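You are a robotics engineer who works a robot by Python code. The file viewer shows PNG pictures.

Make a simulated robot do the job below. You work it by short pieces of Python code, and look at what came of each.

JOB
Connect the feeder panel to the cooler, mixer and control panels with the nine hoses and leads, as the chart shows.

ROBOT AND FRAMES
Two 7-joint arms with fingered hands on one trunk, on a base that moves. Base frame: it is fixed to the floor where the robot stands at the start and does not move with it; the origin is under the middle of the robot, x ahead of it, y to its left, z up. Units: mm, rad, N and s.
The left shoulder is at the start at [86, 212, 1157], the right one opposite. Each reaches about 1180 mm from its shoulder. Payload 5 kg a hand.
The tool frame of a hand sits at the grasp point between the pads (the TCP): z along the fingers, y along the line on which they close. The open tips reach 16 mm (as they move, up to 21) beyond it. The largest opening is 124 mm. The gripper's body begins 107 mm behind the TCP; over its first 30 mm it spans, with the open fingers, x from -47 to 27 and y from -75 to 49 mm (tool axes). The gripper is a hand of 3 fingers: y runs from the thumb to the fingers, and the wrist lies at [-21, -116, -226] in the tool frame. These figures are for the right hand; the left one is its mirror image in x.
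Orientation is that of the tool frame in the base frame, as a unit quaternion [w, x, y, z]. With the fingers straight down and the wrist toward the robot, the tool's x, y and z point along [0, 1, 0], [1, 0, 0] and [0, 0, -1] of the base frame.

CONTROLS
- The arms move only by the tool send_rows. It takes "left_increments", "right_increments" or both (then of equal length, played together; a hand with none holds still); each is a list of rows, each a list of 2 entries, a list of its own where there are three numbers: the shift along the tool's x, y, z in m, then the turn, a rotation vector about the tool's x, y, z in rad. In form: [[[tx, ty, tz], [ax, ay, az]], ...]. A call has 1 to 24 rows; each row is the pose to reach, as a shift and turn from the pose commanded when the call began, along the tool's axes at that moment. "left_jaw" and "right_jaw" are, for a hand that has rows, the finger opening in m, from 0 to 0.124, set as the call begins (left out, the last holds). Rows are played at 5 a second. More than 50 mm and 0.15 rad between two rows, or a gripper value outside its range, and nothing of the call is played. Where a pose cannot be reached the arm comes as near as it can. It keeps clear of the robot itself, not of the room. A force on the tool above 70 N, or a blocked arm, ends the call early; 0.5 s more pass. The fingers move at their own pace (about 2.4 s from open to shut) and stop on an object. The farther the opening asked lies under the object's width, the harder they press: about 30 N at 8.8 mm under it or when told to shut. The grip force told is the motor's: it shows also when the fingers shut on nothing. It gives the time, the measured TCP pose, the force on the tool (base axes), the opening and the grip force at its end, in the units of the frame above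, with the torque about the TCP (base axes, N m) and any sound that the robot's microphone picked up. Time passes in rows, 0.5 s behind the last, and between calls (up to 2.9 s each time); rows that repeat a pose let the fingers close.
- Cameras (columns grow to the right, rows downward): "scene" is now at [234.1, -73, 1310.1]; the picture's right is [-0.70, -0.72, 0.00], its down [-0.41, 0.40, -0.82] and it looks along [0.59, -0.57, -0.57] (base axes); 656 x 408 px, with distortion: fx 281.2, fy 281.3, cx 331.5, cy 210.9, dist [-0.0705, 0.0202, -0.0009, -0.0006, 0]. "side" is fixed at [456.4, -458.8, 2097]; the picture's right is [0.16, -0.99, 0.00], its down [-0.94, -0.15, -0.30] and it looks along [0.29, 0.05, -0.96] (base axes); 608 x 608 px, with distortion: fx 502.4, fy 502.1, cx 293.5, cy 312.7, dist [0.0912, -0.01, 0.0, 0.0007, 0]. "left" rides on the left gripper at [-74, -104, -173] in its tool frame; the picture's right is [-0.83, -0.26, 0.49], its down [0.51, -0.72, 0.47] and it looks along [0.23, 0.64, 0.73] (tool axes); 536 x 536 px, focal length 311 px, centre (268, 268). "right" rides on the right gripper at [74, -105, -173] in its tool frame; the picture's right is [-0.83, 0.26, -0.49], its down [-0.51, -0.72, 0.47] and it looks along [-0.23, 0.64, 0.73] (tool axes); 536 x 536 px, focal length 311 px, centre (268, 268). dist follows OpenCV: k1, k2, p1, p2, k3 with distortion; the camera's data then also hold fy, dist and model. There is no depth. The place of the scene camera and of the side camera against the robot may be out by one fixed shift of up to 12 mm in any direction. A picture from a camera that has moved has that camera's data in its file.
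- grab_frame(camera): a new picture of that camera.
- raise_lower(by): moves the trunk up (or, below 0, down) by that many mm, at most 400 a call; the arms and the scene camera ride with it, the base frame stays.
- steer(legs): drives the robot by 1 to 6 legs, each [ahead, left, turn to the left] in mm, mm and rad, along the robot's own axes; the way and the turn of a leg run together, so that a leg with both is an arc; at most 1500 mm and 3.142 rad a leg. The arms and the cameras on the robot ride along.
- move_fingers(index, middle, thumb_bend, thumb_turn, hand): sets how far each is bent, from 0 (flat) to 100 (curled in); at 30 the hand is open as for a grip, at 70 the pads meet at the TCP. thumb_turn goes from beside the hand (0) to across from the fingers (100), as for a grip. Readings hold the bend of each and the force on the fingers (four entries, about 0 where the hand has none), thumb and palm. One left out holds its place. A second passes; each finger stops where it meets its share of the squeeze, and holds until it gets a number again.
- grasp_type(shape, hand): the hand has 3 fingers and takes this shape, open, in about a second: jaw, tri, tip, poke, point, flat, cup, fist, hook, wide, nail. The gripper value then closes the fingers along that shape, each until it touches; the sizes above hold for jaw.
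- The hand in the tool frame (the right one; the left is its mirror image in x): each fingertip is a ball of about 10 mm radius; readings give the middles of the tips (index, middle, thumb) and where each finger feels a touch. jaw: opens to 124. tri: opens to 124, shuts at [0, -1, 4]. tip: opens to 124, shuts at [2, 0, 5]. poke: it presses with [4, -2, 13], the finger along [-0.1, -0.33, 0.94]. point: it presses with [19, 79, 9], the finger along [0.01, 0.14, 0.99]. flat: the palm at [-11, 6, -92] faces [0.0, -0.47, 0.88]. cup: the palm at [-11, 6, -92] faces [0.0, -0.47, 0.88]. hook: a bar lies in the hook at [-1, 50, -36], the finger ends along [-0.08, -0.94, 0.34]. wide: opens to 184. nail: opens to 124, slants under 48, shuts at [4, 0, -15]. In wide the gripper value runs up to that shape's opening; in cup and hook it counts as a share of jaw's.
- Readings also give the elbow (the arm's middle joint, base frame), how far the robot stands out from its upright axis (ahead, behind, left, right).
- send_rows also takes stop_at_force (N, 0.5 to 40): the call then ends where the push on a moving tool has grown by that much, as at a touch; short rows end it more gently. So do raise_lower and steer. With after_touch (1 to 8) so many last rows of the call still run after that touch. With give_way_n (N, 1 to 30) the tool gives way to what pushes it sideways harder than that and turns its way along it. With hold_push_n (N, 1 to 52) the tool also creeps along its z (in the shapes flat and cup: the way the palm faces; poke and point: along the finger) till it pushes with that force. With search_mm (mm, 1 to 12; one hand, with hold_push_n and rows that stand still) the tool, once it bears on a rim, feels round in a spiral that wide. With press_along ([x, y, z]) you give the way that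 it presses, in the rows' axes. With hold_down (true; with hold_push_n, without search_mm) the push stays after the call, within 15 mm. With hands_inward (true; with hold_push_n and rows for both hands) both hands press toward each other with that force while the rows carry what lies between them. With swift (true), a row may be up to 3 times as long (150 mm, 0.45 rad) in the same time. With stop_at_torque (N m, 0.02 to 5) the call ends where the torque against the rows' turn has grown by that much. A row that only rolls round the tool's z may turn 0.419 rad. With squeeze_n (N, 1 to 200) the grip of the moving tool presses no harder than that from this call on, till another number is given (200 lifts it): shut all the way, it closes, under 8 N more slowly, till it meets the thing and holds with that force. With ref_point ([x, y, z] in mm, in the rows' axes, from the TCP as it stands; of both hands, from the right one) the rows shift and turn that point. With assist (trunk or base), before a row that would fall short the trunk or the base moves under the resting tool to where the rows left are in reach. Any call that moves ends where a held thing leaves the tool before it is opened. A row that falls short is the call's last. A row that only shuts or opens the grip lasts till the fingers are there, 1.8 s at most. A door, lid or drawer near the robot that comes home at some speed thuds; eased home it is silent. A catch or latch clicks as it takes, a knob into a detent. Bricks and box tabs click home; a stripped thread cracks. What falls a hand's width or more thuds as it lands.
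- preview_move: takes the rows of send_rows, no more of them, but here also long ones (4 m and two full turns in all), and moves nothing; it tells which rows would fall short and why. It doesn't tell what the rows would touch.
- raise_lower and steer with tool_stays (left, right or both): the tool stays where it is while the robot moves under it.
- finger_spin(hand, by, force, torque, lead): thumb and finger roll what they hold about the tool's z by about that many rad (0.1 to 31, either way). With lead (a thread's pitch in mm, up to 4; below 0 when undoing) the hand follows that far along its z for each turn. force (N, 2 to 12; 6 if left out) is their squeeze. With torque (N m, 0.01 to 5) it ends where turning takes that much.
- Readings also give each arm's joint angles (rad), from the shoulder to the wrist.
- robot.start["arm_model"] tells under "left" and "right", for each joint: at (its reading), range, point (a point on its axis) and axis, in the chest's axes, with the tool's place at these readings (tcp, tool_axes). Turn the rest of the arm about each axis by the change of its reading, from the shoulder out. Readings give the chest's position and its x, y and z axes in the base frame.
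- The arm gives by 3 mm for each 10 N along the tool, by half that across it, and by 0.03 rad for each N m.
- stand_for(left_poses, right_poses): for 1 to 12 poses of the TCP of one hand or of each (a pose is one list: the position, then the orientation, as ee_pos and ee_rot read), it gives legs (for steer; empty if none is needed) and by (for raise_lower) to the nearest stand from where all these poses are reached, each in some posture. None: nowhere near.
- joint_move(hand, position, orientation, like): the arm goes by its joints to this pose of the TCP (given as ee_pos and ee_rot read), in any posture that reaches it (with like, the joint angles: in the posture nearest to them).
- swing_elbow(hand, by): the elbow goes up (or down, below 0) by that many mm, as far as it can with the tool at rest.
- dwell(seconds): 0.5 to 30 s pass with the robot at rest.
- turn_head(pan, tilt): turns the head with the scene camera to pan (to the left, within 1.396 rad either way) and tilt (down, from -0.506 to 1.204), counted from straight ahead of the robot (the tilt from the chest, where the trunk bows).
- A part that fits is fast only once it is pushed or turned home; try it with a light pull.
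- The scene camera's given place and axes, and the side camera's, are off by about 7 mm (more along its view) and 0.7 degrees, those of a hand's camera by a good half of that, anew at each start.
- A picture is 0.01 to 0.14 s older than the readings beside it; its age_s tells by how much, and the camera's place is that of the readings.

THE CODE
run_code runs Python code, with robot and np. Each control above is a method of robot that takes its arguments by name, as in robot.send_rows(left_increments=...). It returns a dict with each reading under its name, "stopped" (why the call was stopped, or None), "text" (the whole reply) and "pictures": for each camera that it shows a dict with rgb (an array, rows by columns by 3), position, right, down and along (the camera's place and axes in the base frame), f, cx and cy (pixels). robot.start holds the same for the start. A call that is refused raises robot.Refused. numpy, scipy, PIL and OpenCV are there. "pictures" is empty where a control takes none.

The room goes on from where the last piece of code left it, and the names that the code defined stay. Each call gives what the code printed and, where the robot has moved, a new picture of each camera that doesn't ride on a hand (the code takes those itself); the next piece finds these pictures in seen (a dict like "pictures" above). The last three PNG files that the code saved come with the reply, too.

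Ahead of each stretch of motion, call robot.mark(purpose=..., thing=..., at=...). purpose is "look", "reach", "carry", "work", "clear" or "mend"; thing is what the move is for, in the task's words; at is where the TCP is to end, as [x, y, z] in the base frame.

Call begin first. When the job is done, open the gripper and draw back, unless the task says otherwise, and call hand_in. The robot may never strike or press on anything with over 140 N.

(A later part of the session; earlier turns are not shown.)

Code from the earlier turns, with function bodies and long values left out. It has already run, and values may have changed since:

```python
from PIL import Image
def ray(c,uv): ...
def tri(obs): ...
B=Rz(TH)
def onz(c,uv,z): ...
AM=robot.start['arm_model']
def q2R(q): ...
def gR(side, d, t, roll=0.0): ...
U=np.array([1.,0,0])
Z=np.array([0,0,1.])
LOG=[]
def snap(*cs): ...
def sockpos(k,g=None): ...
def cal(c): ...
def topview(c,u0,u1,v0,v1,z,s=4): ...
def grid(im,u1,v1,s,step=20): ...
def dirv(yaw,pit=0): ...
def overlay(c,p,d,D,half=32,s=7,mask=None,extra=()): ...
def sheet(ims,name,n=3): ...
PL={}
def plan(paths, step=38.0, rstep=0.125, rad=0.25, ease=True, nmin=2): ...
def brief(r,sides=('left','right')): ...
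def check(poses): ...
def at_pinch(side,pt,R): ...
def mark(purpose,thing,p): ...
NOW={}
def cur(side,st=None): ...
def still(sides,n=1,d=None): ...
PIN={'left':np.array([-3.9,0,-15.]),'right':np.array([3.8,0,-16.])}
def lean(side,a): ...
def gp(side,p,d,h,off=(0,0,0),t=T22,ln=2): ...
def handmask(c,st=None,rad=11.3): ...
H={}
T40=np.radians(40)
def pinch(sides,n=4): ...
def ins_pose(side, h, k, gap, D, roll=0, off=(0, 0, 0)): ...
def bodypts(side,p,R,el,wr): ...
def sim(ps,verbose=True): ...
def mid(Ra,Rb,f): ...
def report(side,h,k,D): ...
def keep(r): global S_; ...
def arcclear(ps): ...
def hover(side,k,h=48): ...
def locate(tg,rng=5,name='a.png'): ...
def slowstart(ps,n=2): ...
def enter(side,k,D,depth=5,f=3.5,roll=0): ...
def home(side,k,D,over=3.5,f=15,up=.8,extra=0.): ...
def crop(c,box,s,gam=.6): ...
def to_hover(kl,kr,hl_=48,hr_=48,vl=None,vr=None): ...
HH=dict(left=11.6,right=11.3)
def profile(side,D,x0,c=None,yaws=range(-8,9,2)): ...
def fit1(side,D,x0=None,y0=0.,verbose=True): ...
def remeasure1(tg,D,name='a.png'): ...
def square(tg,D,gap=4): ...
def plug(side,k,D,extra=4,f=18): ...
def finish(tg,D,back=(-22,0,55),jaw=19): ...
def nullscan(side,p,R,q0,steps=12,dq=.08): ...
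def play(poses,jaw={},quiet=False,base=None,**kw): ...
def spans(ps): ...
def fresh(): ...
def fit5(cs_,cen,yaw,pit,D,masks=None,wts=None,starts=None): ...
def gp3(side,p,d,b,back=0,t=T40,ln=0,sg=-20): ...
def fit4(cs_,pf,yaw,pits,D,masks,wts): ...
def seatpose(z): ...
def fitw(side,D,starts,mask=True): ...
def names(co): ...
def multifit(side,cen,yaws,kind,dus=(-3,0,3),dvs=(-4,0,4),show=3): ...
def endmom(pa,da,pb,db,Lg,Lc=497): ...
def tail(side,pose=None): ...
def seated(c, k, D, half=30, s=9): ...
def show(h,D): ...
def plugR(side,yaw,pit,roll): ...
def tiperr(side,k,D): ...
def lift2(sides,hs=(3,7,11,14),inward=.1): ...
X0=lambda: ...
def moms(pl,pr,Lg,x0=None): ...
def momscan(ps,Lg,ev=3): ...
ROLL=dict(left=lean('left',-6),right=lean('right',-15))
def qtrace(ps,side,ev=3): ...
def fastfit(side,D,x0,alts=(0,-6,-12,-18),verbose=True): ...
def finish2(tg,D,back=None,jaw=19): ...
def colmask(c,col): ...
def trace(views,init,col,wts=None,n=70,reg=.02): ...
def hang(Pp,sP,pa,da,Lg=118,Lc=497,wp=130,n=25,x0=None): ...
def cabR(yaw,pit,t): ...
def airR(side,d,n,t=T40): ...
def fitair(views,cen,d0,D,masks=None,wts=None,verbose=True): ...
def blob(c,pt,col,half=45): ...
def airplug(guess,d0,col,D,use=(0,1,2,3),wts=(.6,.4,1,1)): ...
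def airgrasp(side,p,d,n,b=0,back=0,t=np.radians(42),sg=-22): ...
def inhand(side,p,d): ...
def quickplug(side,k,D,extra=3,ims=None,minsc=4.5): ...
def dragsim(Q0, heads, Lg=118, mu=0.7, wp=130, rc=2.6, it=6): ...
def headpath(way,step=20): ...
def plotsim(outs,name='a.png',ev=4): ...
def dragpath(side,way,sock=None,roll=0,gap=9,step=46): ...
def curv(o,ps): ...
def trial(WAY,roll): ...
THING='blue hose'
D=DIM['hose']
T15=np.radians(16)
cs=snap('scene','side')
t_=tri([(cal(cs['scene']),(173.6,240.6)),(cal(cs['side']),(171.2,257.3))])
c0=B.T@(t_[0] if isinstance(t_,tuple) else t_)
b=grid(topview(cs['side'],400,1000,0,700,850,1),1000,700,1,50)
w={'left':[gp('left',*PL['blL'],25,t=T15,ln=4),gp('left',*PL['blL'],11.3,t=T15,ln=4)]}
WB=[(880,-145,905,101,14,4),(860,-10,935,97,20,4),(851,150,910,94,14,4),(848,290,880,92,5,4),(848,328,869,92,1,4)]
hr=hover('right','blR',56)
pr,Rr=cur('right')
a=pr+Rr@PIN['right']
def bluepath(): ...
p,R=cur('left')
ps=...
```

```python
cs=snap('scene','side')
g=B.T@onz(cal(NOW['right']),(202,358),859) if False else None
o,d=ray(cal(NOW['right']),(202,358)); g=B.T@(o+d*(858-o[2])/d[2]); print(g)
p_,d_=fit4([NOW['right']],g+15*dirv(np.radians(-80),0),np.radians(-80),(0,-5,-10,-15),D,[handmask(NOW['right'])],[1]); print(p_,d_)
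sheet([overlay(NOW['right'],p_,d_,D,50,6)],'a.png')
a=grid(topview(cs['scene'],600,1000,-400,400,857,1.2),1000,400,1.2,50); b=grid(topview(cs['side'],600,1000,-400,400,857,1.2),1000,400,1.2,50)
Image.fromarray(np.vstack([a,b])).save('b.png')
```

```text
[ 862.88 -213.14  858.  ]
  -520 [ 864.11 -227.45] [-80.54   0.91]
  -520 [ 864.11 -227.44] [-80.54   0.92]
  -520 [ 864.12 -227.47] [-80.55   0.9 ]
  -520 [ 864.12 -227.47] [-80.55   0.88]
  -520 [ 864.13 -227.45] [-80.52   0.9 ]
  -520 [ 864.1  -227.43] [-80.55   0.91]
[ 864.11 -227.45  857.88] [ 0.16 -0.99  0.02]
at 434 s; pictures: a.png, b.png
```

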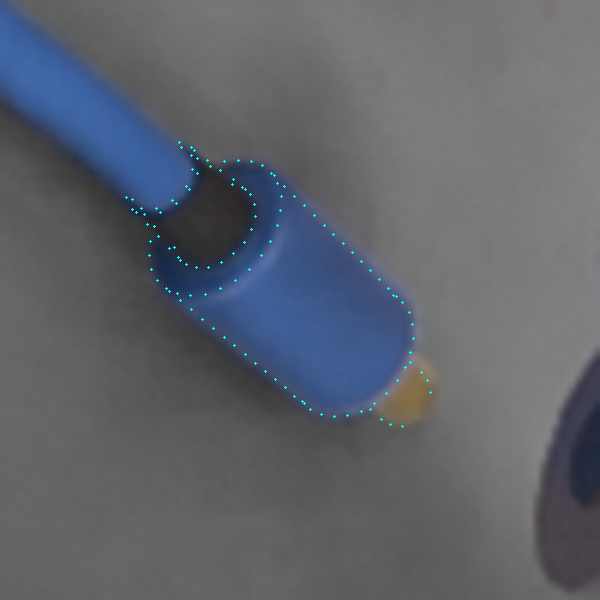

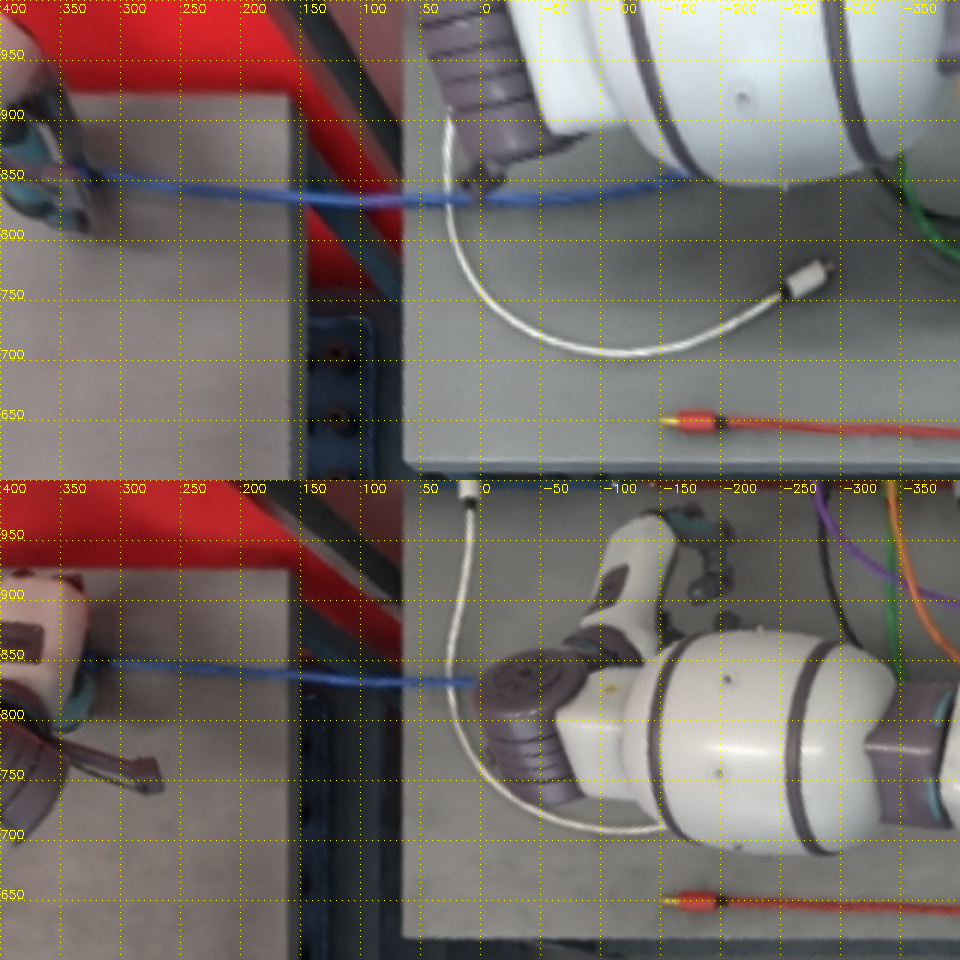

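```python
PL['blR']=(p_*[1,1,0]+[0,0,857.4],dirv(np.radians(-80.5),0))
e=at_pinch('left',(848,327.5,861.5),plugR('left',88,0,4)); mark('carry',THING,e[0])
r=play(plan({'left':[e]},step=4,rstep=.04,ease=False),stop_at_force=3)
p,R=cur('left'); f_=p+R@H['left']['a']; d_=R@H['left']['d']; d_[2]=0; d_/=np.linalg.norm(d_); PL['blL']=(np.array([f_[0],f_[1],857.4]),d_); print(PL['blL'])
r=keep(robot.send_rows(**still(('left',),1),left_jaw=.023)); brief(r,['left'])
hl=hover('left','blL',34); hr=hover('right','blR',34); mark('reach',THING,hl[0])
p,R=cur('left'); pr,Rr=cur('right')
ps=plan({'left':[at_pinch('left',p+R@PIN['left']+Z*14,mid(R,hl[1],.25)),hl],'right':[(pr+(hr[0]-pr)*.3,mid(Rr,hr[1],.3)),hr]},step=14,rstep=.1,rad=.4); sim(ps)
r=play(ps)
locate(dict(left='blL',right='blR'),rng=4)
```

```text
t 434.9 stopped None {}
  >> left joints allow a turn about the tool's z of: [0.349, -2.793]
  left pinch [847.43 329.57 861.58] F [0.52 0.42 2.  ] gap 7.9 grip 15.3 ff [12.3, 0.0, 0.1, 0.0, 13.3, 0.0] elb [ 323.  386. 1244.] q [ 1.02  1.27 -1.24  1.57  0.64 -0.62  0.64]
(array([848.72, 347.82, 857.4 ]), array([0.04, 1.  , 0.  ]))
t 436.4 stopped None {}
  >> left joints allow a turn about the tool's z of: [0.349, -2.793]
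  left pinch [847.38 328.94 860.71] F [ 0.12 -0.08  0.6 ] gap 28.1 grip 0.1 ff [0.0, 0.1, 0.0, 0.0, 0.6, 0.1] elb [ 323.  386. 1244.] q [ 1.02  1.27 -1.24  1.57  0.64 -0.62  0.64]
 sim left joint margin 0.82 (j4) least clearance (43, 'ltable', 11) elbow [ 339.  374. 1223.]
 sim right joint margin 0.28 (j6) least clearance (50, 'table', 11) elbow [ 657. -523. 1208.]
 arm to arm 196 row 5 (np.int64(9), np.int64(9)) rows 6 pinch span max 539
t 438.3 stopped None {}
  >> left joints allow a turn about the tool's z of: [3.665, -3.491]
  >> right joints allow a turn about the tool's z of: [1.571, -3.142]
  left pinch [849.   323.96 883.37] F [-0.46  0.72  0.5 ] gap 22.6 grip 0.0 ff [0.1, 0.1, 0.1, 0.0, 0.0, 0.1] elb [ 341.  374. 1220.] q [ 1.    1.21 -1.23  1.69  0.18 -1.    0.74]
  right pinch [ 862.04 -205.76  884.98] F [ 0.69 -0.36  0.1 ] gap 23.1 grip 0.0 ff [0.0, 0.0, 0.1, 0.1, 0.0, 0.1] elb [ 660. -523. 1211.] q [ 1.51  0.16 -1.88  1.56  0.43 -1.72  1.22]
blL [846.45 331.29 857.4 ] yaw 87.7 moved [-1.73 -1.54] score 4.57
blR [ 861.66 -212.79  857.4 ] yaw -80.8 moved [ 0.02 -0.13] score 4.31
at 438 s; pictures: scene, side, a.png
```

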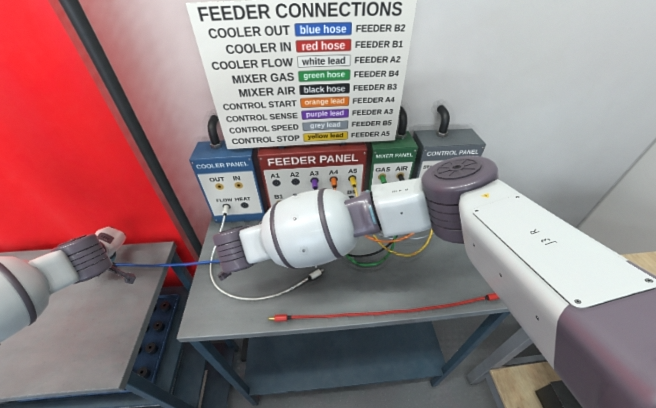

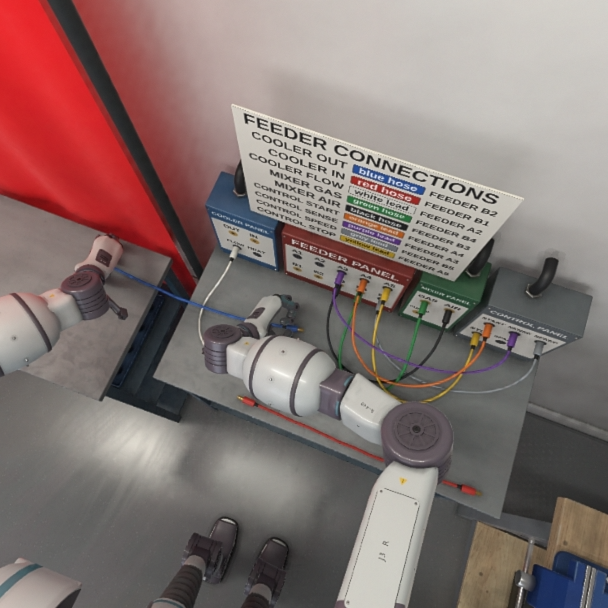

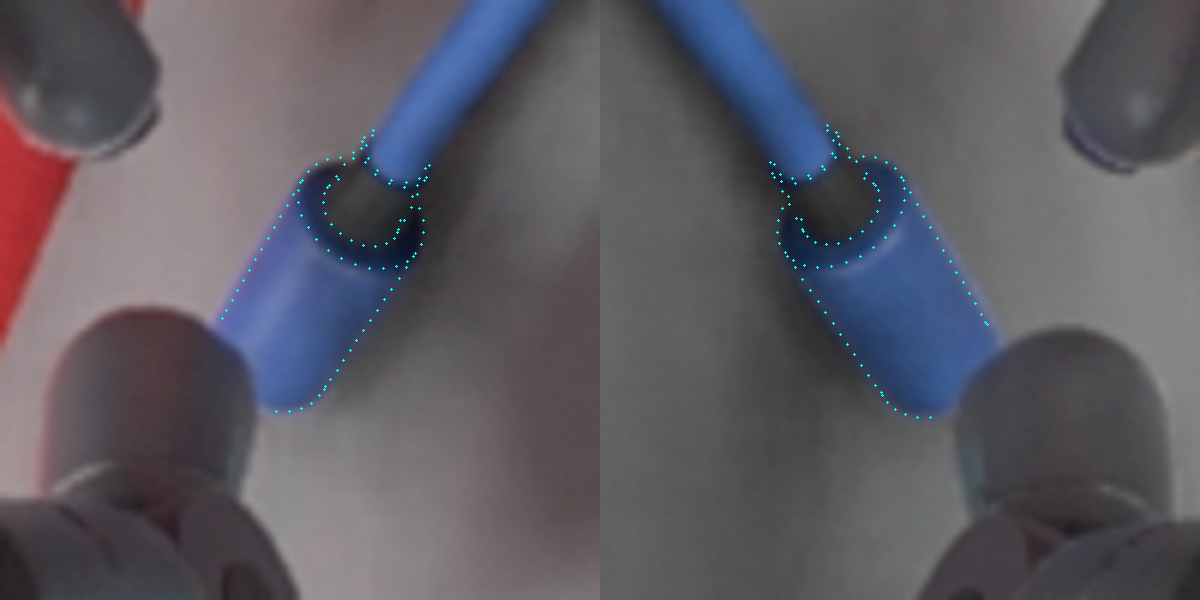

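```python
def nomH(side):
    R=gR(side,U,np.radians(39),0); tcp=-R@PIN[side]; f_=np.array([22.,0,-3.6]); return dict(a=R.T@(f_-tcp),d=R.T@U)
H['left']=nomH('left'); H['right']=nomH('right')
_bp=bodypts
def bodypts(side,p,R,el,wr):
    c_,r_=_bp(side,p,R,el,wr); sg=1 if side=='right' else -1
    return np.vstack([c_[:-1],p+R@np.array([-3*sg,-55,-100]),c_[-1:]]),np.r_[r_[:-1],25,r_[-1]]
for ro in(-30,-20,-10,0,10):
    print(ro,end=''); arcclear({'right':[ins_pose('right',H['right'],'B2',g,D,lean('right',ro)) for g in(8,-4,-16)]})
def carry2(WL,WR,tg,gap=8,step=44):
    w={s_:[at_pinch(s_,x[:3],plugR(s_,*x[3:])) for x in W_]+[ins_pose(s_,H[s_],tg[s_],gap,D,ROLL[s_])] for s_,W_ in(('left',WL),('right',WR))}
    return plan(w,step=step,rstep=.135,rad=.45)
TG=dict(left='OUT',right='B2'); ROLL=dict(left=lean('left',-18),right=lean('right',-12))
WL=[(850,292,903,72,18,0),(870,190,945,44,26,-8),(902,70,985,17,22,-15),(930,0,1002,2,9,-18)]
WR=[(866,-203,888,-66,12,0),(885,-208,903,-42,14,-5),(912,-220,917,-16,10,-10),(932,-229,924,-2,4,-12)]
ps=carry2(WL,WR,TG); print(len(ps['left']),check(ps).split('\n')[0]); sim(ps); arcclear(ps); spans(ps); momscan(ps,150,2); qtrace(ps,'left',3)
```

```text
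-30 arcs right {'black': (28, 1, 12), 'purple': (12, 2, 11)}
-20 arcs right {'black': (19, 1, 12), 'purple': (3, 2, 11)}
-10 arcs right {'black': (10, 1, 12), 'purple': (-7, 2, 15)}
0 arcs right {'black': (0, 1, 12), 'purple': (-17, 2, 15), 'orange': (31, 2, 15)}
10 arcs right {'black': (-9, 1, 12), 'green': (38, 2, 11), 'yellow': (35, 2, 5), 'purple': (-15, 1, 15), 'orange': (17, 2, 6)}
15 every row is in reach
 sim left joint margin 0.57 (j4) least clearance (52, 'panel', 11) elbow [ 498.  307. 1331.]
 sim right joint margin 0.19 (j3) least clearance (51, 'table', 11) elbow [ 665. -593. 1417.]
 arm to arm 96 row 14 (np.int64(8), np.int64(8)) rows 15 pinch span max 523
 arcs left {}
 arcs right {'black': (12, 13, 12), 'purple': (5, 14, 11)}
tail spans [487, 477, 464, 446, 424, 401, 376, 350, 324, 301, 278, 258, 245, 238, 236]
1 down/lat L 2.2 -2.0  R 2.4 -1.6 apex [799.  50. 853.] span 477
3 down/lat L 1.4 -2.7  R 1.3 -2.4 apex [765.  33. 853.] span 446
5 down/lat L 2.0 -2.5  R 1.8 -2.4 apex [741.   6. 853.] span 401
7 down/lat L 3.0 -1.7  R 3.0 -1.4 apex [732. -25. 854.] span 350
9 down/lat L 4.5 -0.3  R 4.4 0.7 apex [736. -56. 855.] span 301
11 down/lat L 6.7 1.3  R 6.7 2.6 apex [749. -83. 860.] span 258
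13 down/lat L 7.4 2.0  R 6.5 3.2 apex [756. -99. 888.] span 238
14 down/lat L 7.6 2.2  R 6.4 3.3 apex [ 758. -101.  895.] span 236
0 [ 1.    1.21 -1.24  1.72  0.12 -1.01  0.71] [ 339.  373. 1220.]
3 [ 1.02  1.21 -1.31  1.82 -0.09 -1.    0.52] [ 340.  373. 1221.]
6 [ 1.09  1.21 -1.37  1.92 -0.13 -0.84  0.25] [ 347.  373. 1231.]
9 [ 1.29  1.17 -1.47  1.94  0.21 -0.62 -0.19] [ 383.  365. 1252.]
12 [ 1.67  1.03 -1.76  1.81  1.07 -0.55 -0.87] [ 465.  330. 1314.]
14 [ 1.74  0.94 -1.8   1.69  1.4  -0.63 -1.09] [ 498.  307. 1331.]
at 438 s; pictures: scene, side
```

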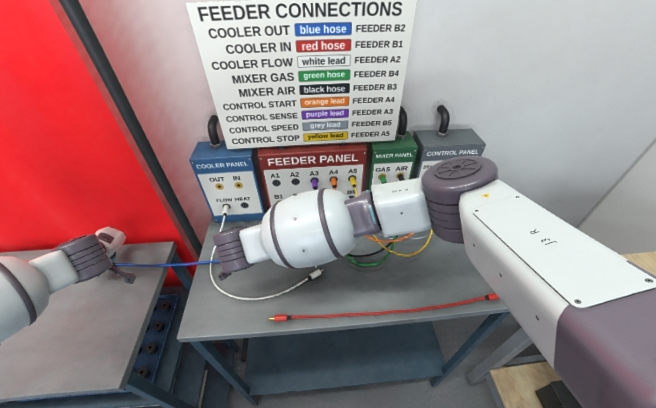

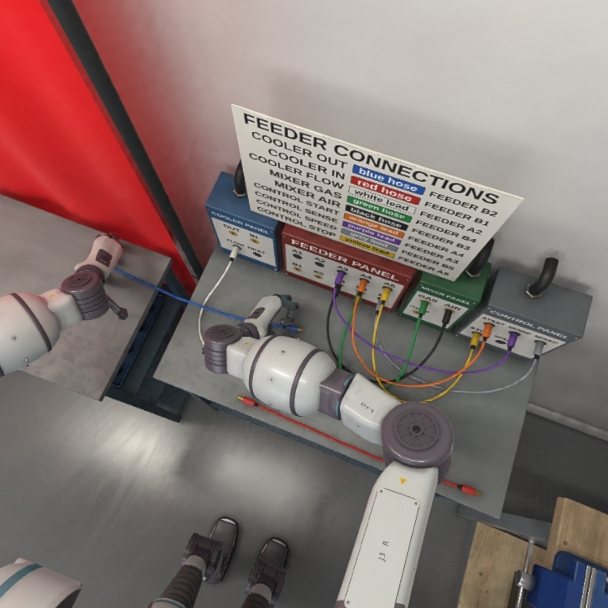

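```python
ROLL=dict(left=lean('left',-15),right=lean('right',-20))
WL=[(850,292,905,74,18,0),(868,190,950,48,26,-7),(900,70,990,19,22,-13),(930,0,1003,2,9,-15)]
WR=[(866,-203,890,-68,12,0),(885,-206,908,-46,14,-8),(912,-218,920,-18,10,-16),(932,-228,925,-2,4,-20)]
ps=carry2(WL,WR,TG); print(len(ps['left']),check(ps)); 
for s_ in ps: ps[s_]=ps[s_]+[ins_pose(s_,H[s_],TG[s_],-18,D,ROLL[s_])]
sim(ps); arcclear(ps); qtrace(ps,'right',3); print(AM['right']['range'])
```

```text
15 every row is in reach
left fingertips at the last pose, as now bent (base frame): [[922.0, -232.0, 1001.0], [912.0, -217.0, 1051.0], [931.0, -192.0, 1015.0]]
right fingertips at the last pose, as now bent (base frame): [[881.0, -409.0, 917.0], [866.0, -414.0, 968.0], [872.0, -448.0, 935.0]]
 sim left joint margin 0.55 (j4) least clearance (26, 'panel', 11) elbow [ 510.  296. 1332.]
 sim right joint margin 0.21 (j3) least clearance (26, 'panel', 11) elbow [ 671. -563. 1414.]
 arm to arm 89 row 15 (np.int64(13), np.int64(8)) rows 16 pinch span max 523
 arcs left {}
 arcs right {'black': (20, 14, 12), 'purple': (3, 15, 11)}
0 [ 1.52  0.15 -1.9   1.56  0.42 -1.71  1.17] [ 659. -519. 1215.]
3 [ 1.59  0.14 -2.    1.59  0.4  -1.61  0.97] [ 667. -516. 1244.]
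6 [ 1.68  0.21 -2.06  1.67  0.39 -1.35  0.74] [ 672. -552. 1287.]
9 [ 1.78  0.31 -2.12  1.71  0.45 -0.96  0.45] [ 668. -596. 1332.]
12 [ 1.91  0.31 -2.24  1.63  0.71 -0.57  0.11] [ 667. -601. 1386.]
15 [ 1.97  0.22 -2.36  1.48  1.02 -0.38 -0.09] [ 671. -563. 1414.]
[[-1.15192, 2.96706], [-0.40143, 2.56563], [-2.56563, 2.56563], [0.03491, 2.51327], [-2.86234, 2.86234], [-2.00713, 2.00713], [-3.00197, 3.00197]]
at 438 s; pictures: scene, side
```

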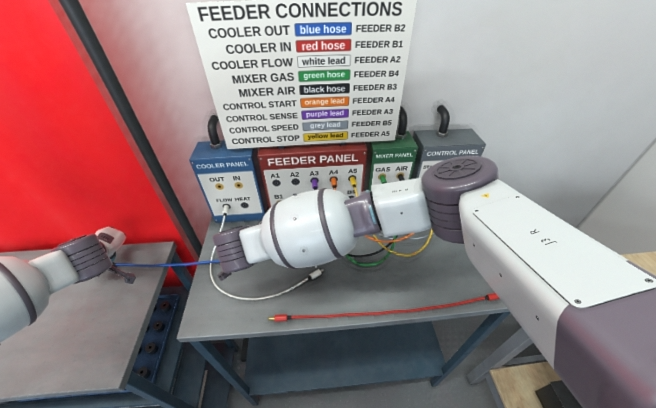

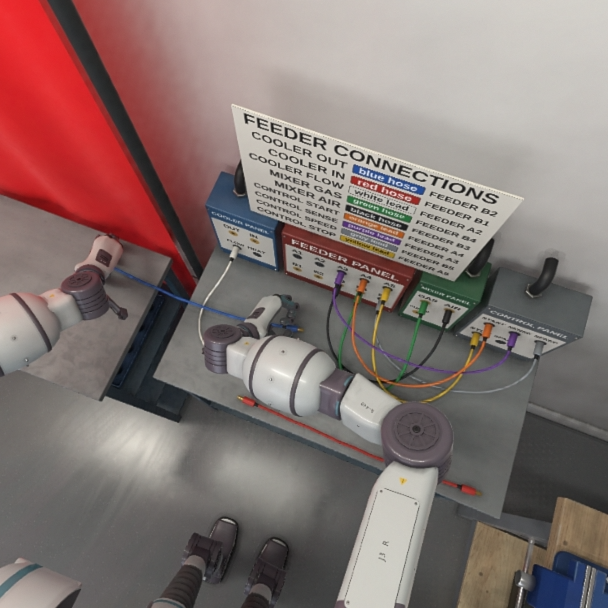

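```python
sides=('left','right')
r=play(plan({s_:[gp(s_,*PL[k],HH[s_]+10,t=T40,ln=4),gp(s_,*PL[k],HH[s_],t=T40,ln=4)] for s_,k in(('left','blL'),('right','blR'))},step=9,rad=.3),stop_at_force=5)
pinch(sides,2)
mark('carry',THING,sockpos('OUT')-U*30)
r=lift2(sides,inward=.15)
for s_ in sides: H[s_]=fastfit(s_,D,X0(),alts=(2,-3))
sheet([show(H[s_],D) for s_ in sides],'a.png')
```

```text
t 440.4 stopped None {}
  >> left joints allow a turn about the tool's z of: [3.665, -3.316]
  >> right joints allow a turn about the tool's z of: [1.571, -2.967]
  left pinch [847.66 325.41 861.94] F [ 0.61  0.03 -0.6 ] gap 22.7 grip 0.0 ff [0.0, 0.1, 0.0, 0.0, 0.3, 0.1] elb [ 343.  370. 1214.] q [ 1.    1.19 -1.26  1.67  0.15 -0.99  0.79]
  right pinch [ 860.15 -206.    862.02] F [-1.   -1.04  2.7 ] gap 23.7 grip 0.0 ff [0.1, 0.1, 0.0, 0.1, 3.0, 0.0] elb [ 654. -519. 1200.] q [ 1.48  0.15 -1.89  1.53  0.42 -1.69  1.23]
t 441.1 stopped None {}
  >> left joints allow a turn about the tool's z of: [3.665, -3.316]
  >> right joints allow a turn about the tool's z of: [1.571, -2.967]
  left pinch [846.37 326.04 862.58] F [-0.13  0.59  0.7 ] gap 22.7 grip 0.0 ff [0.0, 0.0, 0.0, 0.0, 0.9, 0.0] elb [ 345.  371. 1213.] q [ 1.    1.19 -1.26  1.66  0.14 -0.99  0.79]
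  right pinch [ 859.91 -206.12  862.22] F [-0.21  0.47  4.6 ] gap 23.7 grip 0.0 ff [0.1, 0.1, 0.0, 0.0, 4.8, 0.1] elb [ 655. -520. 1198.] q [ 1.48  0.15 -1.89  1.53  0.42 -1.69  1.23]
 tips left [array([868.2 , 324.87, 862.44]), array([823.86, 326.61, 862.02])] touch [None, None, array([830.66, 326.61, 849.46])]
 tips right [array([ 881.75, -203.51,  861.74]), array([ 837.88, -209.67,  861.75])] touch [None, None, array([ 846.11, -208.96,  850.71])]
t 443.0 stopped None {}
  >> left joints allow a turn about the tool's z of: [3.665, -3.316]
  >> right joints allow a turn about the tool's z of: [1.571, -2.967]
  left pinch [846.91 326.49 862.31] F [ 0.51 -0.91  5.3 ] gap 9.3 grip 5.2 ff [8.1, 0.1, 0.0, 0.0, 4.2, 0.2] elb [ 345.  371. 1213.] q [ 1.    1.19 -1.26  1.66  0.14 -0.98  0.79]
  right pinch [ 860.9  -205.85  862.33] F [ 1.41 -0.82  5.  ] gap 9.6 grip 5.1 ff [8.7, 0.1, 0.0, 0.0, 3.3, 0.0] elb [ 655. -520. 1198.] q [ 1.48  0.15 -1.89  1.53  0.41 -1.7   1.23]
 tips left [array([860.35, 325.38, 861.84]), array([829.86, 327.  , 863.88])] touch [array([853.99, 327.3 , 856.39]), None, array([837.48, 325.81, 860.52])]
 tips right [array([ 875.06, -203.82,  860.06]), array([ 844.32, -208.94,  862.51])] touch [array([ 868.61, -206.06,  853.13]), None, array([ 852.21, -206.93,  859.88])]
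t 444.9 stopped None {}
  >> left joints allow a turn about the tool's z of: [3.84, -3.316]
  >> right joints allow a turn about the tool's z of: [1.222, -2.793]
  left pinch [846.8  323.32 872.18] F [-0.17  0.78 -0.9 ] gap 9.1 grip 2.7 ff [3.1, 0.0, 0.0, 0.0, 2.9, 0.0] elb [ 349.  365. 1207.] q [ 0.99  1.17 -1.27  1.69  0.03 -1.1   0.76]
  right pinch [ 861.24 -203.83  874.6 ] F [ 0.53 -0.09  0.3 ] gap 9.0 grip 3.0 ff [3.0, 0.1, 0.1, 0.0, 2.8, 0.1] elb [ 657. -490. 1205.] q [ 1.5   0.09 -1.93  1.48  0.41 -1.79  1.16]
left s -21.3 y 0.6 below 4.0 slant 38.2 yaw -1.0 scores [(38, np.float64(4.6)), (38, np.float64(4.6))]
right s -22.4 y 0.6 below 3.7 slant 40.8 yaw -0.2 scores [(41, np.float64(4.3)), (41, np.float64(4.2))]
at 445 s; pictures: scene, side, a.png
```

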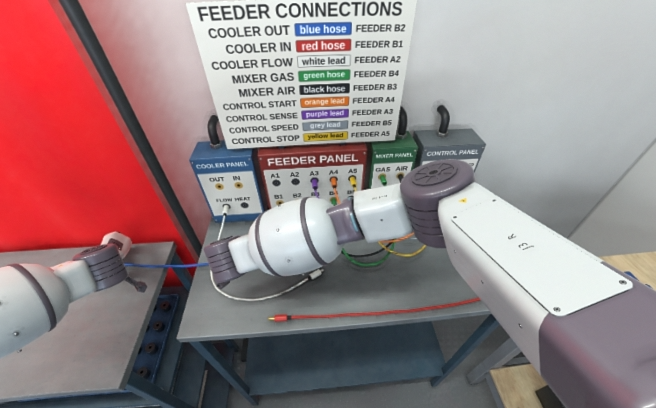

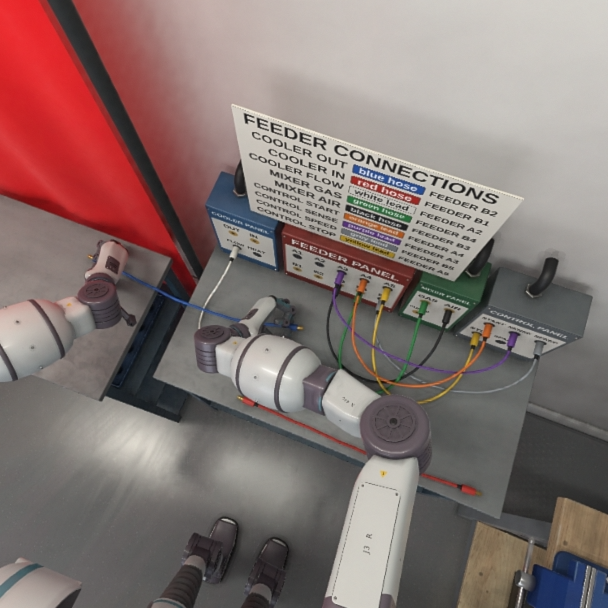

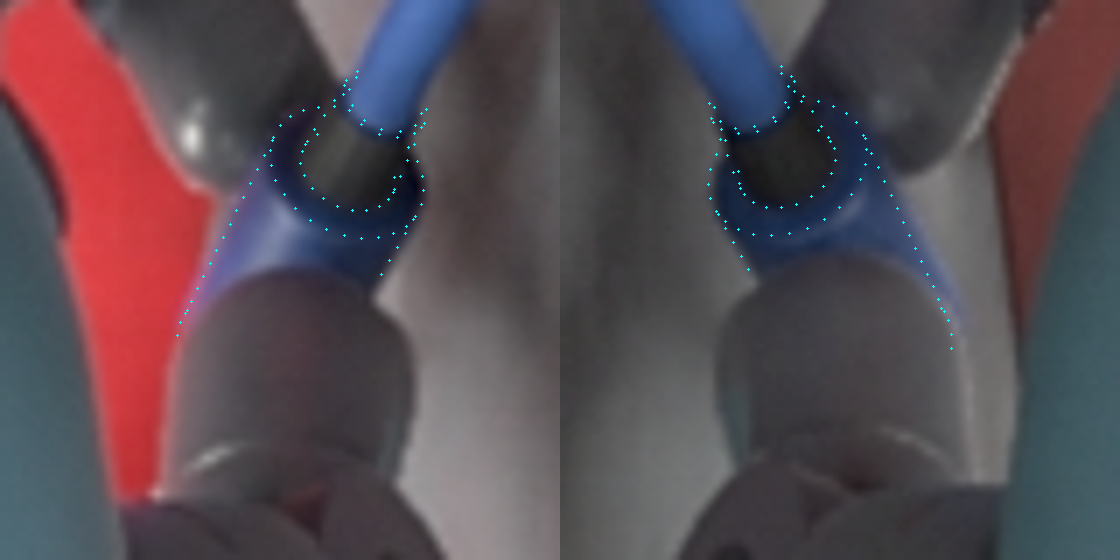

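```python
def quickplug(side,k,D,extra=3,ims=None,minsc=3.8,maxb=5.0):
    ims=[] if ims is None else ims
    for tr in range(2):
        H[side]=fastfit(side,D,H[side]['x'],alts=(0,-6,-13)); report(side,H[side],k,D); ims.append(H[side]); e=tiperr(side,k,D); x=H[side]['x']
        if tr and e[0]>3 and np.hypot(e[1],e[2])<2.7: break
        if H[side]['sc']<minsc or np.hypot(e[1],e[2])>8 or not 28<np.degrees(x[3]/20)<48 or x[2]>maxb: print('doubt'); return False
        r=enter(side,k,D,depth=5.5,roll=ROLL[side],f=4)
        if r['stopped'] and 'left the tool' in r['stopped']: return False
        if not r['stopped']: break
    else: return False
    r=home(side,k,D,extra=extra,f=18,over=4.5)
    return 'snap' in str(r.get('heard',''))
ps=slowstart(carry2(WL,WR,TG,gap=7),2); t=check(ps).split('\n')[0]; print(t); ims=[]; ok={}
if 'every row' in t:
    mark('carry',THING,ps['left'][-1][0]); r=play(ps,jaw=dict(left=0,right=0),squeeze_n=200)
    if not r['stopped']:
        ok['left']=quickplug('left','OUT',D,ims=ims)
        if not ok['left'] and tiperr('left','OUT',D)[0]<3 and S_['left_finger_gap']>2:
            mark('mend',THING,(915,25,880)); play(plan({'left':[at_pinch('left',(925,15,950),plugR('left',2,14,-10)),at_pinch('left',(920,32,878),plugR('left',2,8,-4))]},step=36))
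        elif ok['left']:
            ok['right']=quickplug('right','B2',D,ims=ims)
            if ok['right']: finish2(TG,D,jaw=19)
print(ok)
if ims: sheet([show(h,D) for h in ims],'a.png')
```

```text
every row is in reach
t 449.0 stopped None {}
  >> left joints allow a turn about the tool's z of: [3.142, -5.236]
  >> right joints allow a turn about the tool's z of: [3.491, -1.745]
  left pinch [ 952.08   -9.63 1007.17] F [-0.15 -0.24 -0.4 ] gap 6.1 grip 13.7 ff [12.1, 0.0, 0.1, 0.0, 11.3, 0.0] elb [ 496.  306. 1332.] q [ 1.74  0.94 -1.8   1.66  1.53 -0.61 -1.2 ]
  right pinch [ 946.44 -227.69  925.34] F [-0.49  0.81 -0.8 ] gap 6.9 grip 13.4 ff [12.2, 0.1, 0.0, 0.0, 11.2, 0.0] elb [ 667. -604. 1379.] q [ 1.89  0.32 -2.21  1.58  0.86 -0.52 -0.09]
left s -19.4 y 0.9 below 5.0 slant 35.7 yaw 0.5 scores [(36, np.float64(5.7)), (36, np.float64(5.7)), (35, np.float64(5.7))]
  left OUT tip-socket [-7.58  1.56  0.52] yaw -2.2 pitch 1.8
doubt
t 451.5 stopped None {}
  >> left joints allow a turn about the tool's z of: [3.491, -5.585]
  left pinch [919.06  32.9  878.1 ] F [-1.25  0.54 -0.5 ] gap 3.0 grip 13.5 ff [13.9, 0.0, 0.1, 0.0, 13.5, 0.0] elb [ 455.  331. 1270.] q [ 1.52  1.02 -1.85  1.61  1.8  -0.18 -1.53]
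{'left': False}
at 452 s; pictures: scene, side, a.png
```

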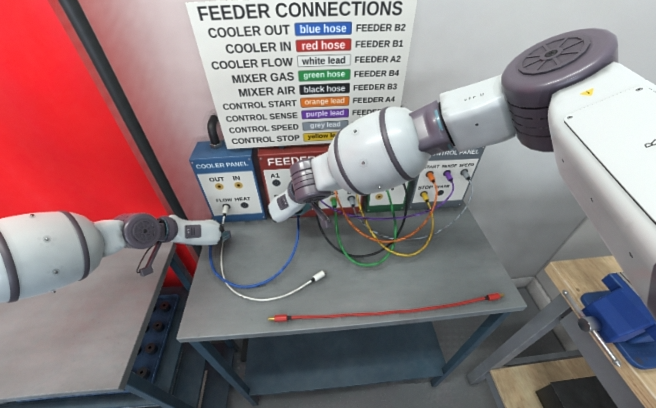

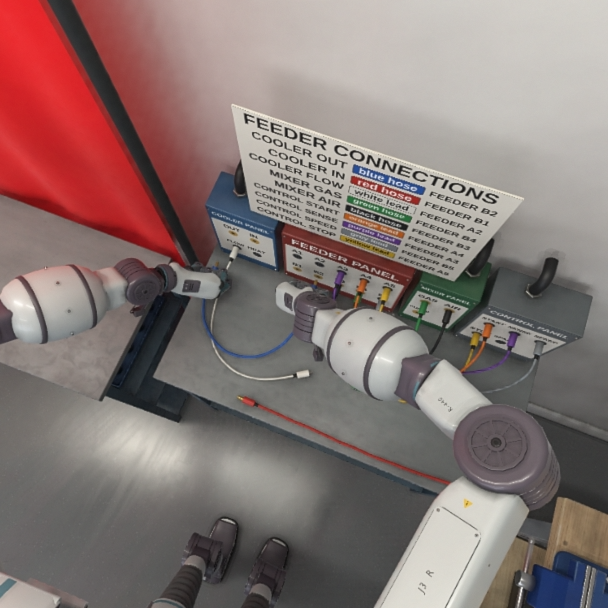

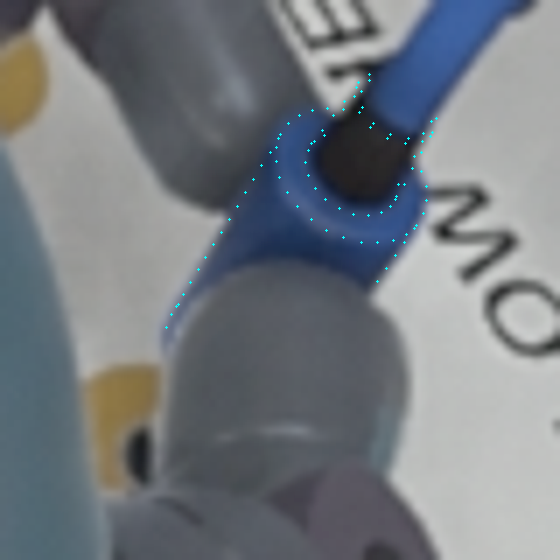

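```python
fresh(); print(S_['left_finger_gap'])
H['left']=fastfit('left',D,H['left']['x'],alts=(0,-8,-16,-24)); H['right']=fastfit('right',D,np.r_[X0()],alts=(2,-4)); report('right',H['right'],'B2',D)
sheet([show(H[s_],D) for s_ in sides],'a.png'); Image.fromarray(np.hstack([NOW['left']['rgb'],NOW['right']['rgb']])).save('b.png')
p,R=cur('left'); print(p+R@H['left']['a'],R@H['left']['d'])
```

```text
3.0
left s -19.5 y -0.1 below 6.5 slant 35.0 yaw 1.4 scores [(35, np.float64(4.4)), (31, np.float64(4.2)), (31, np.float64(4.2)), (29, np.float64(4.2))]
right s -22.3 y 0.7 below 4.4 slant 37.6 yaw 0.7 scores [(38, np.float64(5.0)), (38, np.float64(5.0))]
  right B2 tip-socket [-9.41  1.88 -0.03] yaw 1.8 pitch 2.8
[939.87  36.26 874.15] [0.99 0.02 0.16]
at 452 s; pictures: a.png, b.png
```

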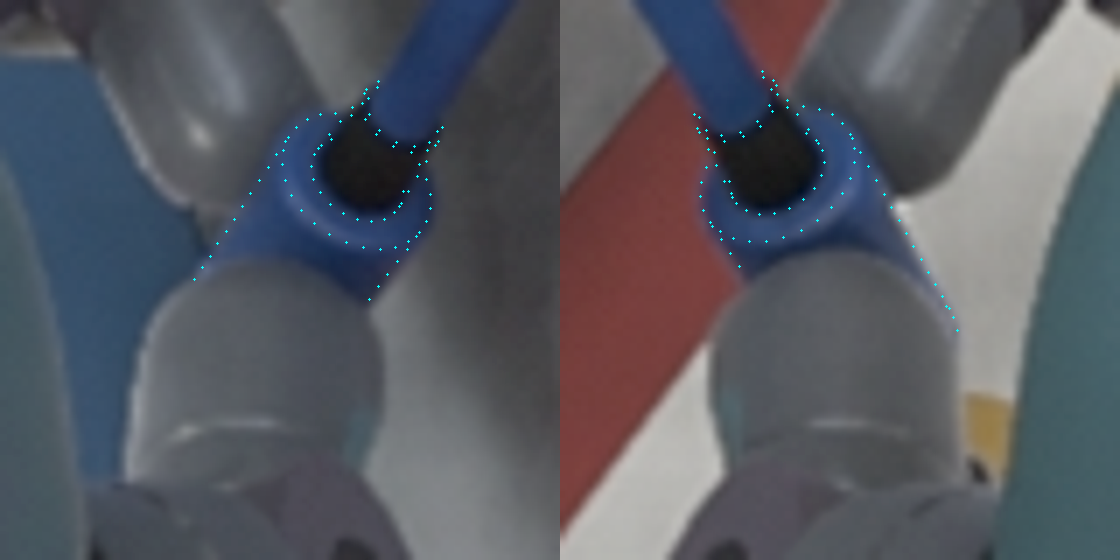

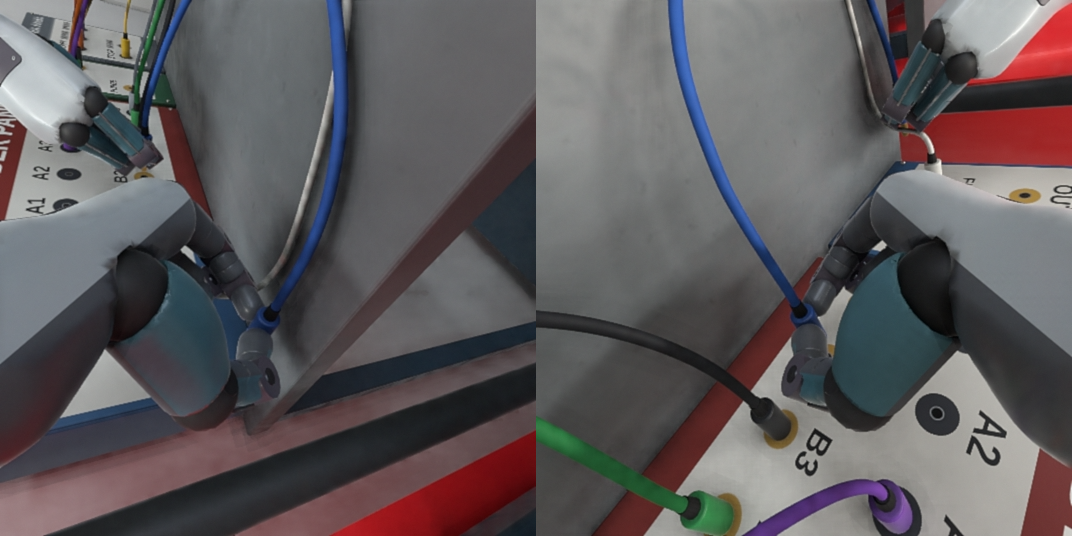

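```python
e=at_pinch('left',(905,36,865.5),plugR('left',2,2,0)); mark('mend',THING,e[0])
r=play(plan({'left':[e]},step=8,rstep=.06,ease=False))
ims=[]; ok=quickplug('right','B2',D,ims=ims,maxb=5.3)
if ok: finish2(dict(right='B2'),D,jaw=19)
print(ok,S_['left_finger_gap']); sheet([show(h,D) for h in ims],'a.png'); Image.fromarray(np.hstack([NOW['left']['rgb'],NOW['right']['rgb']])).save('b.png')
```

```text
t 452.6 stopped None {}
  >> left joints allow a turn about the tool's z of: [3.491, -5.934]
  left pinch [905.64  35.66 866.97] F [-0.23  0.56  1.7 ] gap 3.2 grip 21.0 ff [13.7, 0.0, 0.1, 0.0, 13.8, 0.0] elb [ 443.  333. 1248.] q [ 1.41  1.04 -1.69  1.57  2.01 -0.33 -1.7 ]
right s -22.5 y 0.8 below 4.5 slant 37.6 yaw 0.5 scores [(38, np.float64(5.0)), (38, np.float64(5.0)), (38, np.float64(5.0))]
  right B2 tip-socket [-9.53  1.37 -0.15] yaw 1.6 pitch 2.9
t 454.3 stopped None {}
  >> right joints allow a turn about the tool's z of: [4.189, -2.967]
  right pinch [ 961.13 -227.76  928.74] F [-1.36  0.11 -0.3 ] gap 6.6 grip 16.7 ff [15.9, 0.0, 0.1, 0.0, 14.6, 0.0] elb [ 671. -599. 1380.] q [ 1.89  0.3  -2.2   1.51  1.04 -0.51 -0.21]
  right B2 tip-socket [5.38 0.36 0.66] yaw -0.2 pitch -0.1
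t 456.5 stopped None {'heard': 'snap'}
  >> right joints allow a turn about the tool's z of: [4.014, -2.967]
  >> heard: snap
  right pinch [ 973.68 -226.94  927.85] F [-8.93  1.52 -2.3 ] gap 6.6 grip 30.3 ff [27.8, 0.1, 0.1, 0.0, 25.7, 0.0] elb [ 667. -599. 1369.] q [ 1.87  0.31 -2.18  1.5   0.94 -0.52 -0.17]
  right B2 tip-socket [18.17  1.41  1.7 ] yaw 0.1 pitch 2.8
t 457.4 stopped None {}
  >> right joints allow a turn about the tool's z of: [4.189, -2.967]
  right pinch [ 972.48 -227.97  927.71] F [ 4.31  2.28 -2.6 ] gap 5.8 grip 30.0 ff [26.3, 0.0, 0.0, 0.0, 22.2, 0.1] elb [ 668. -604. 1366.] q [ 1.86  0.32 -2.17  1.51  0.93 -0.52 -0.16]
  right B2 tip-socket [17.42  1.06  2.21] yaw 1.0 pitch 4.2
stayed home True
{'right': 8.3}
{'right': 19.3}
t 460.5 stopped None {}
  >> right joints allow a turn about the tool's z of: [4.014, -3.142]
  right pinch [ 950.2  -210.59  978.66] F [-0.7  -0.56  0.6 ] gap 19.2 grip 0.0 ff [0.0, 0.0, 0.0, 0.0, 0.0, 0.0] elb [ 667. -608. 1398.] q [ 1.93  0.33 -2.14  1.6   0.96 -0.6  -0.15]
True 0.1
at 461 s; pictures: scene, side, a.png, b.png
```

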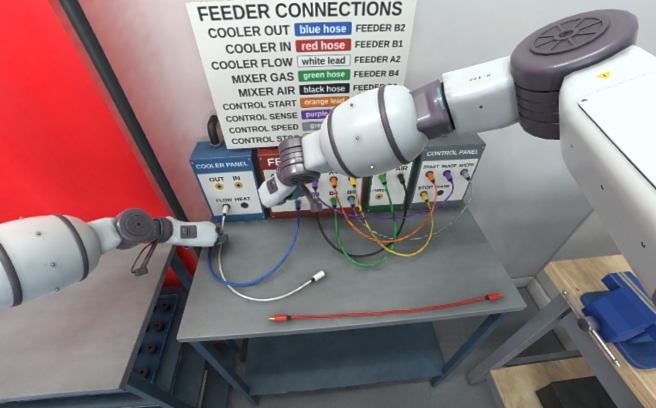

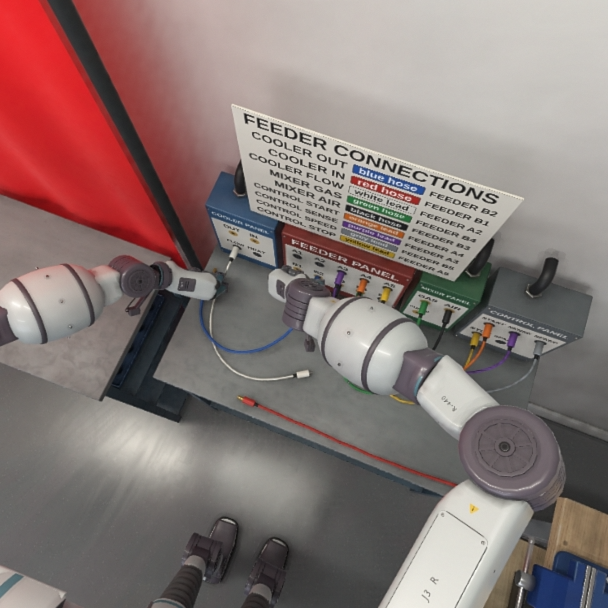

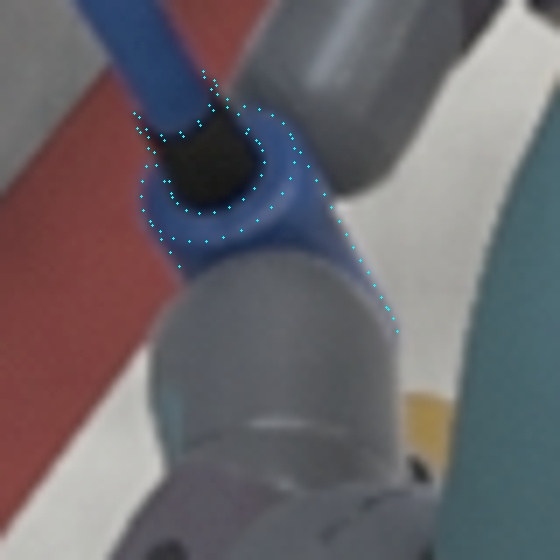

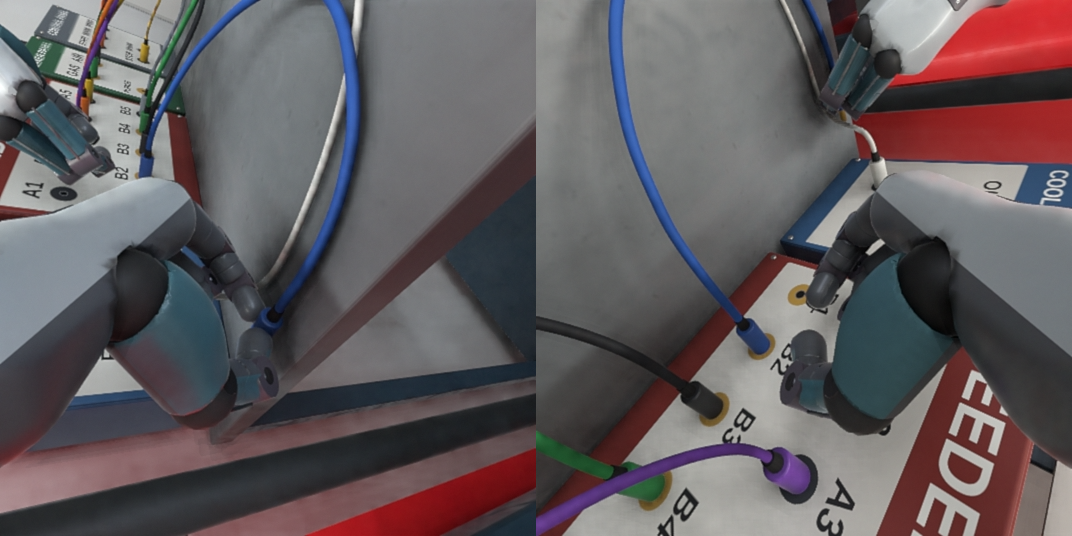

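```python
sheet([seated(NOW['right'],'B2',D)],'a.png')
for i,l in enumerate(LOG):
  for s_ in sides:
    if s_+'_finger_gap' not in l or l['t']<40: continue
    g=l[s_+'_finger_gap']; f=l[s_+'_grasp_force']
    if 8<g<13 and 3.8<f<6.2 and LOG[i-1][s_+'_finger_gap']>15:
        p=B.T@np.array(l[s_+'_ee_pos']); R=B.T@q2R(l[s_+'_ee_rot']); tp=[p+R@np.array(l[s_+'_fingertips'][j]) for j in(0,2)]
        tc=[None if not isinstance(l[s_+'_touch'][j],list) else round(float((p+R@np.array(l[s_+'_touch'][j]))[2]),1) for j in(0,2)]
        nx=[m[s_+'_finger_gap'] for m in LOG[i+1:i+5]]; l0=LOG[i-1]
        print(round(l['t']),s_[0],'gap',g,'tips z %.1f %.1f'%(tp[0][2],tp[1][2]),'touch',tc,'roll %.1f slant %.0f'%(np.degrees(np.arcsin(R[2,1])),np.degrees(np.arccos(-R[2,2]))),'Fz',l[s_+'_wrist_force'][2],'open',l0[s_+'_finger_gap'],'ff0',l0[s_+'_finger forces'][0],l0[s_+'_finger forces'][4],'then',nx)
```

```text
B2 offset [ 1.07  0.21 -0.03] [0.51 1.62] -540
43 l gap 9.2 tips z 860.4 863.6 touch [855.5, 860.6] roll -0.0 slant 22 Fz 3.4 open 26.6 ff0 2.8 0.1 then [7.8, 7.5, 7.5, 6.9]
54 r gap 10.4 tips z 863.8 866.0 touch [860.0, 861.9] roll 2.1 slant 22 Fz 2.0 open 17.1 ff0 0.0 0.0 then [9.8, 8.0, 8.4, 7.5]
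68 r gap 10.2 tips z 861.8 861.7 touch [857.2, 859.2] roll 4.1 slant 40 Fz 3.2 open 23.5 ff0 0.0 2.9 then [10.0, 7.3, 7.2, 7.2]
79 l gap 10.5 tips z 862.1 863.5 touch [858.0, 861.9] roll 4.1 slant 40 Fz 2.2 open 22.7 ff0 0.0 2.4 then [8.8, 8.3, 6.5, 6.9]
110 l gap 10.3 tips z 861.8 863.1 touch [856.8, 861.4] roll 4.1 slant 40 Fz 4.4 open 22.5 ff0 0.0 3.2 then [9.4, 7.0, 7.1, 6.1]
110 r gap 10.4 tips z 861.2 863.3 touch [856.9, 860.6] roll 3.8 slant 40 Fz 1.7 open 23.6 ff0 0.5 3.0 then [9.5, 6.4, 6.3, 6.3]
136 l gap 9.3 tips z 860.1 862.6 touch [854.7, 860.9] roll 3.8 slant 40 Fz 5.0 open 23.2 ff0 0.1 3.5 then [8.3, 4.7, 5.5, 4.4]
136 r gap 11.0 tips z 860.4 863.1 touch [855.1, 860.0] roll 3.9 slant 40 Fz 3.7 open 24.6 ff0 0.0 1.6 then [8.3, 6.5, 7.0, 7.1]
165 l gap 10.0 tips z 861.8 862.2 touch [853.7, 860.8] roll 4.5 slant 40 Fz 4.3 open 23.7 ff0 0.0 3.7 then [9.6, 6.7, 7.2, 7.2]
165 r gap 10.5 tips z 859.6 862.2 touch [854.1, 859.6] roll 4.0 slant 40 Fz 3.7 open 21.8 ff0 0.0 2.4 then [9.4, 7.1, 7.4, 6.4]
190 l gap 9.9 tips z 861.3 864.5 touch [856.5, 861.7] roll 3.8 slant 40 Fz 3.5 open 21.3 ff0 0.1 3.1 then [8.3, 7.1, 7.1, 7.1]
200 r gap 9.4 tips z 860.1 861.7 touch [854.9, 859.0] roll 4.4 slant 40 Fz 4.2 open 24.2 ff0 0.0 2.6 then [9.4, 7.2, 7.2, 7.1]
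231 l gap 11.8 tips z 860.3 861.7 touch [858.1, 859.1] roll 2.9 slant 31 Fz 1.5 open 25.8 ff0 0.0 2.8 then [9.6, 7.3, 7.3, 7.3]
251 r gap 9.4 tips z 860.2 862.5 touch [856.0, 860.6] roll 4.2 slant 40 Fz 3.6 open 21.3 ff0 0.0 2.0 then [8.8, 6.6, 6.9, 6.9]
285 l gap 10.7 tips z 860.7 862.2 touch [854.1, 858.7] roll 3.3 slant 38 Fz 3.6 open 25.6 ff0 0.0 1.2 then [7.7, 6.0, 6.5, 5.5]
312 l gap 9.7 tips z 861.1 862.4 touch [854.7, 859.6] roll 4.3 slant 40 Fz 3.7 open 23.0 ff0 0.1 1.3 then [8.9, 6.5, 6.6, 6.6]
322 r gap 9.7 tips z 860.2 863.4 touch [856.5, 859.8] roll 4.0 slant 40 Fz 2.3 open 24.2 ff0 0.0 2.9 then [9.3, 6.2, 7.0, 7.0]
394 l gap 10.8 tips z 860.8 862.7 touch [854.4, 860.7] roll 3.5 slant 40 Fz 2.6 open 25.5 ff0 0.1 2.1 then [9.3, 5.5, 5.8, 0.0]
410 l gap 11.0 tips z 861.8 862.5 touch [857.8, 858.1] roll 3.7 slant 40 Fz 2.8 open 23.7 ff0 0.0 4.0 then [9.3, 6.8, 7.8, 8.0]
429 l gap 12.1 tips z 860.7 860.4 touch [856.4, 860.4] roll 4.0 slant 16 Fz 1.0 open 22.4 ff0 0.4 1.2 then [7.3, 7.9, 28.1, 22.6]
443 l gap 9.3 tips z 861.1 863.2 touch [855.6, 859.8] roll 4.0 slant 40 Fz 5.3 open 22.7 ff0 0.0 0.9 then [9.1, 6.1, 3.0, 3.2]
443 r gap 9.6 tips z 861.1 863.6 touch [854.2, 861.0] roll 4.0 slant 40 Fz 5.0 open 23.7 ff0 0.1 4.8 then [9.0, 6.9, 6.9, 6.9]
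at 461 s; pictures: a.png
```

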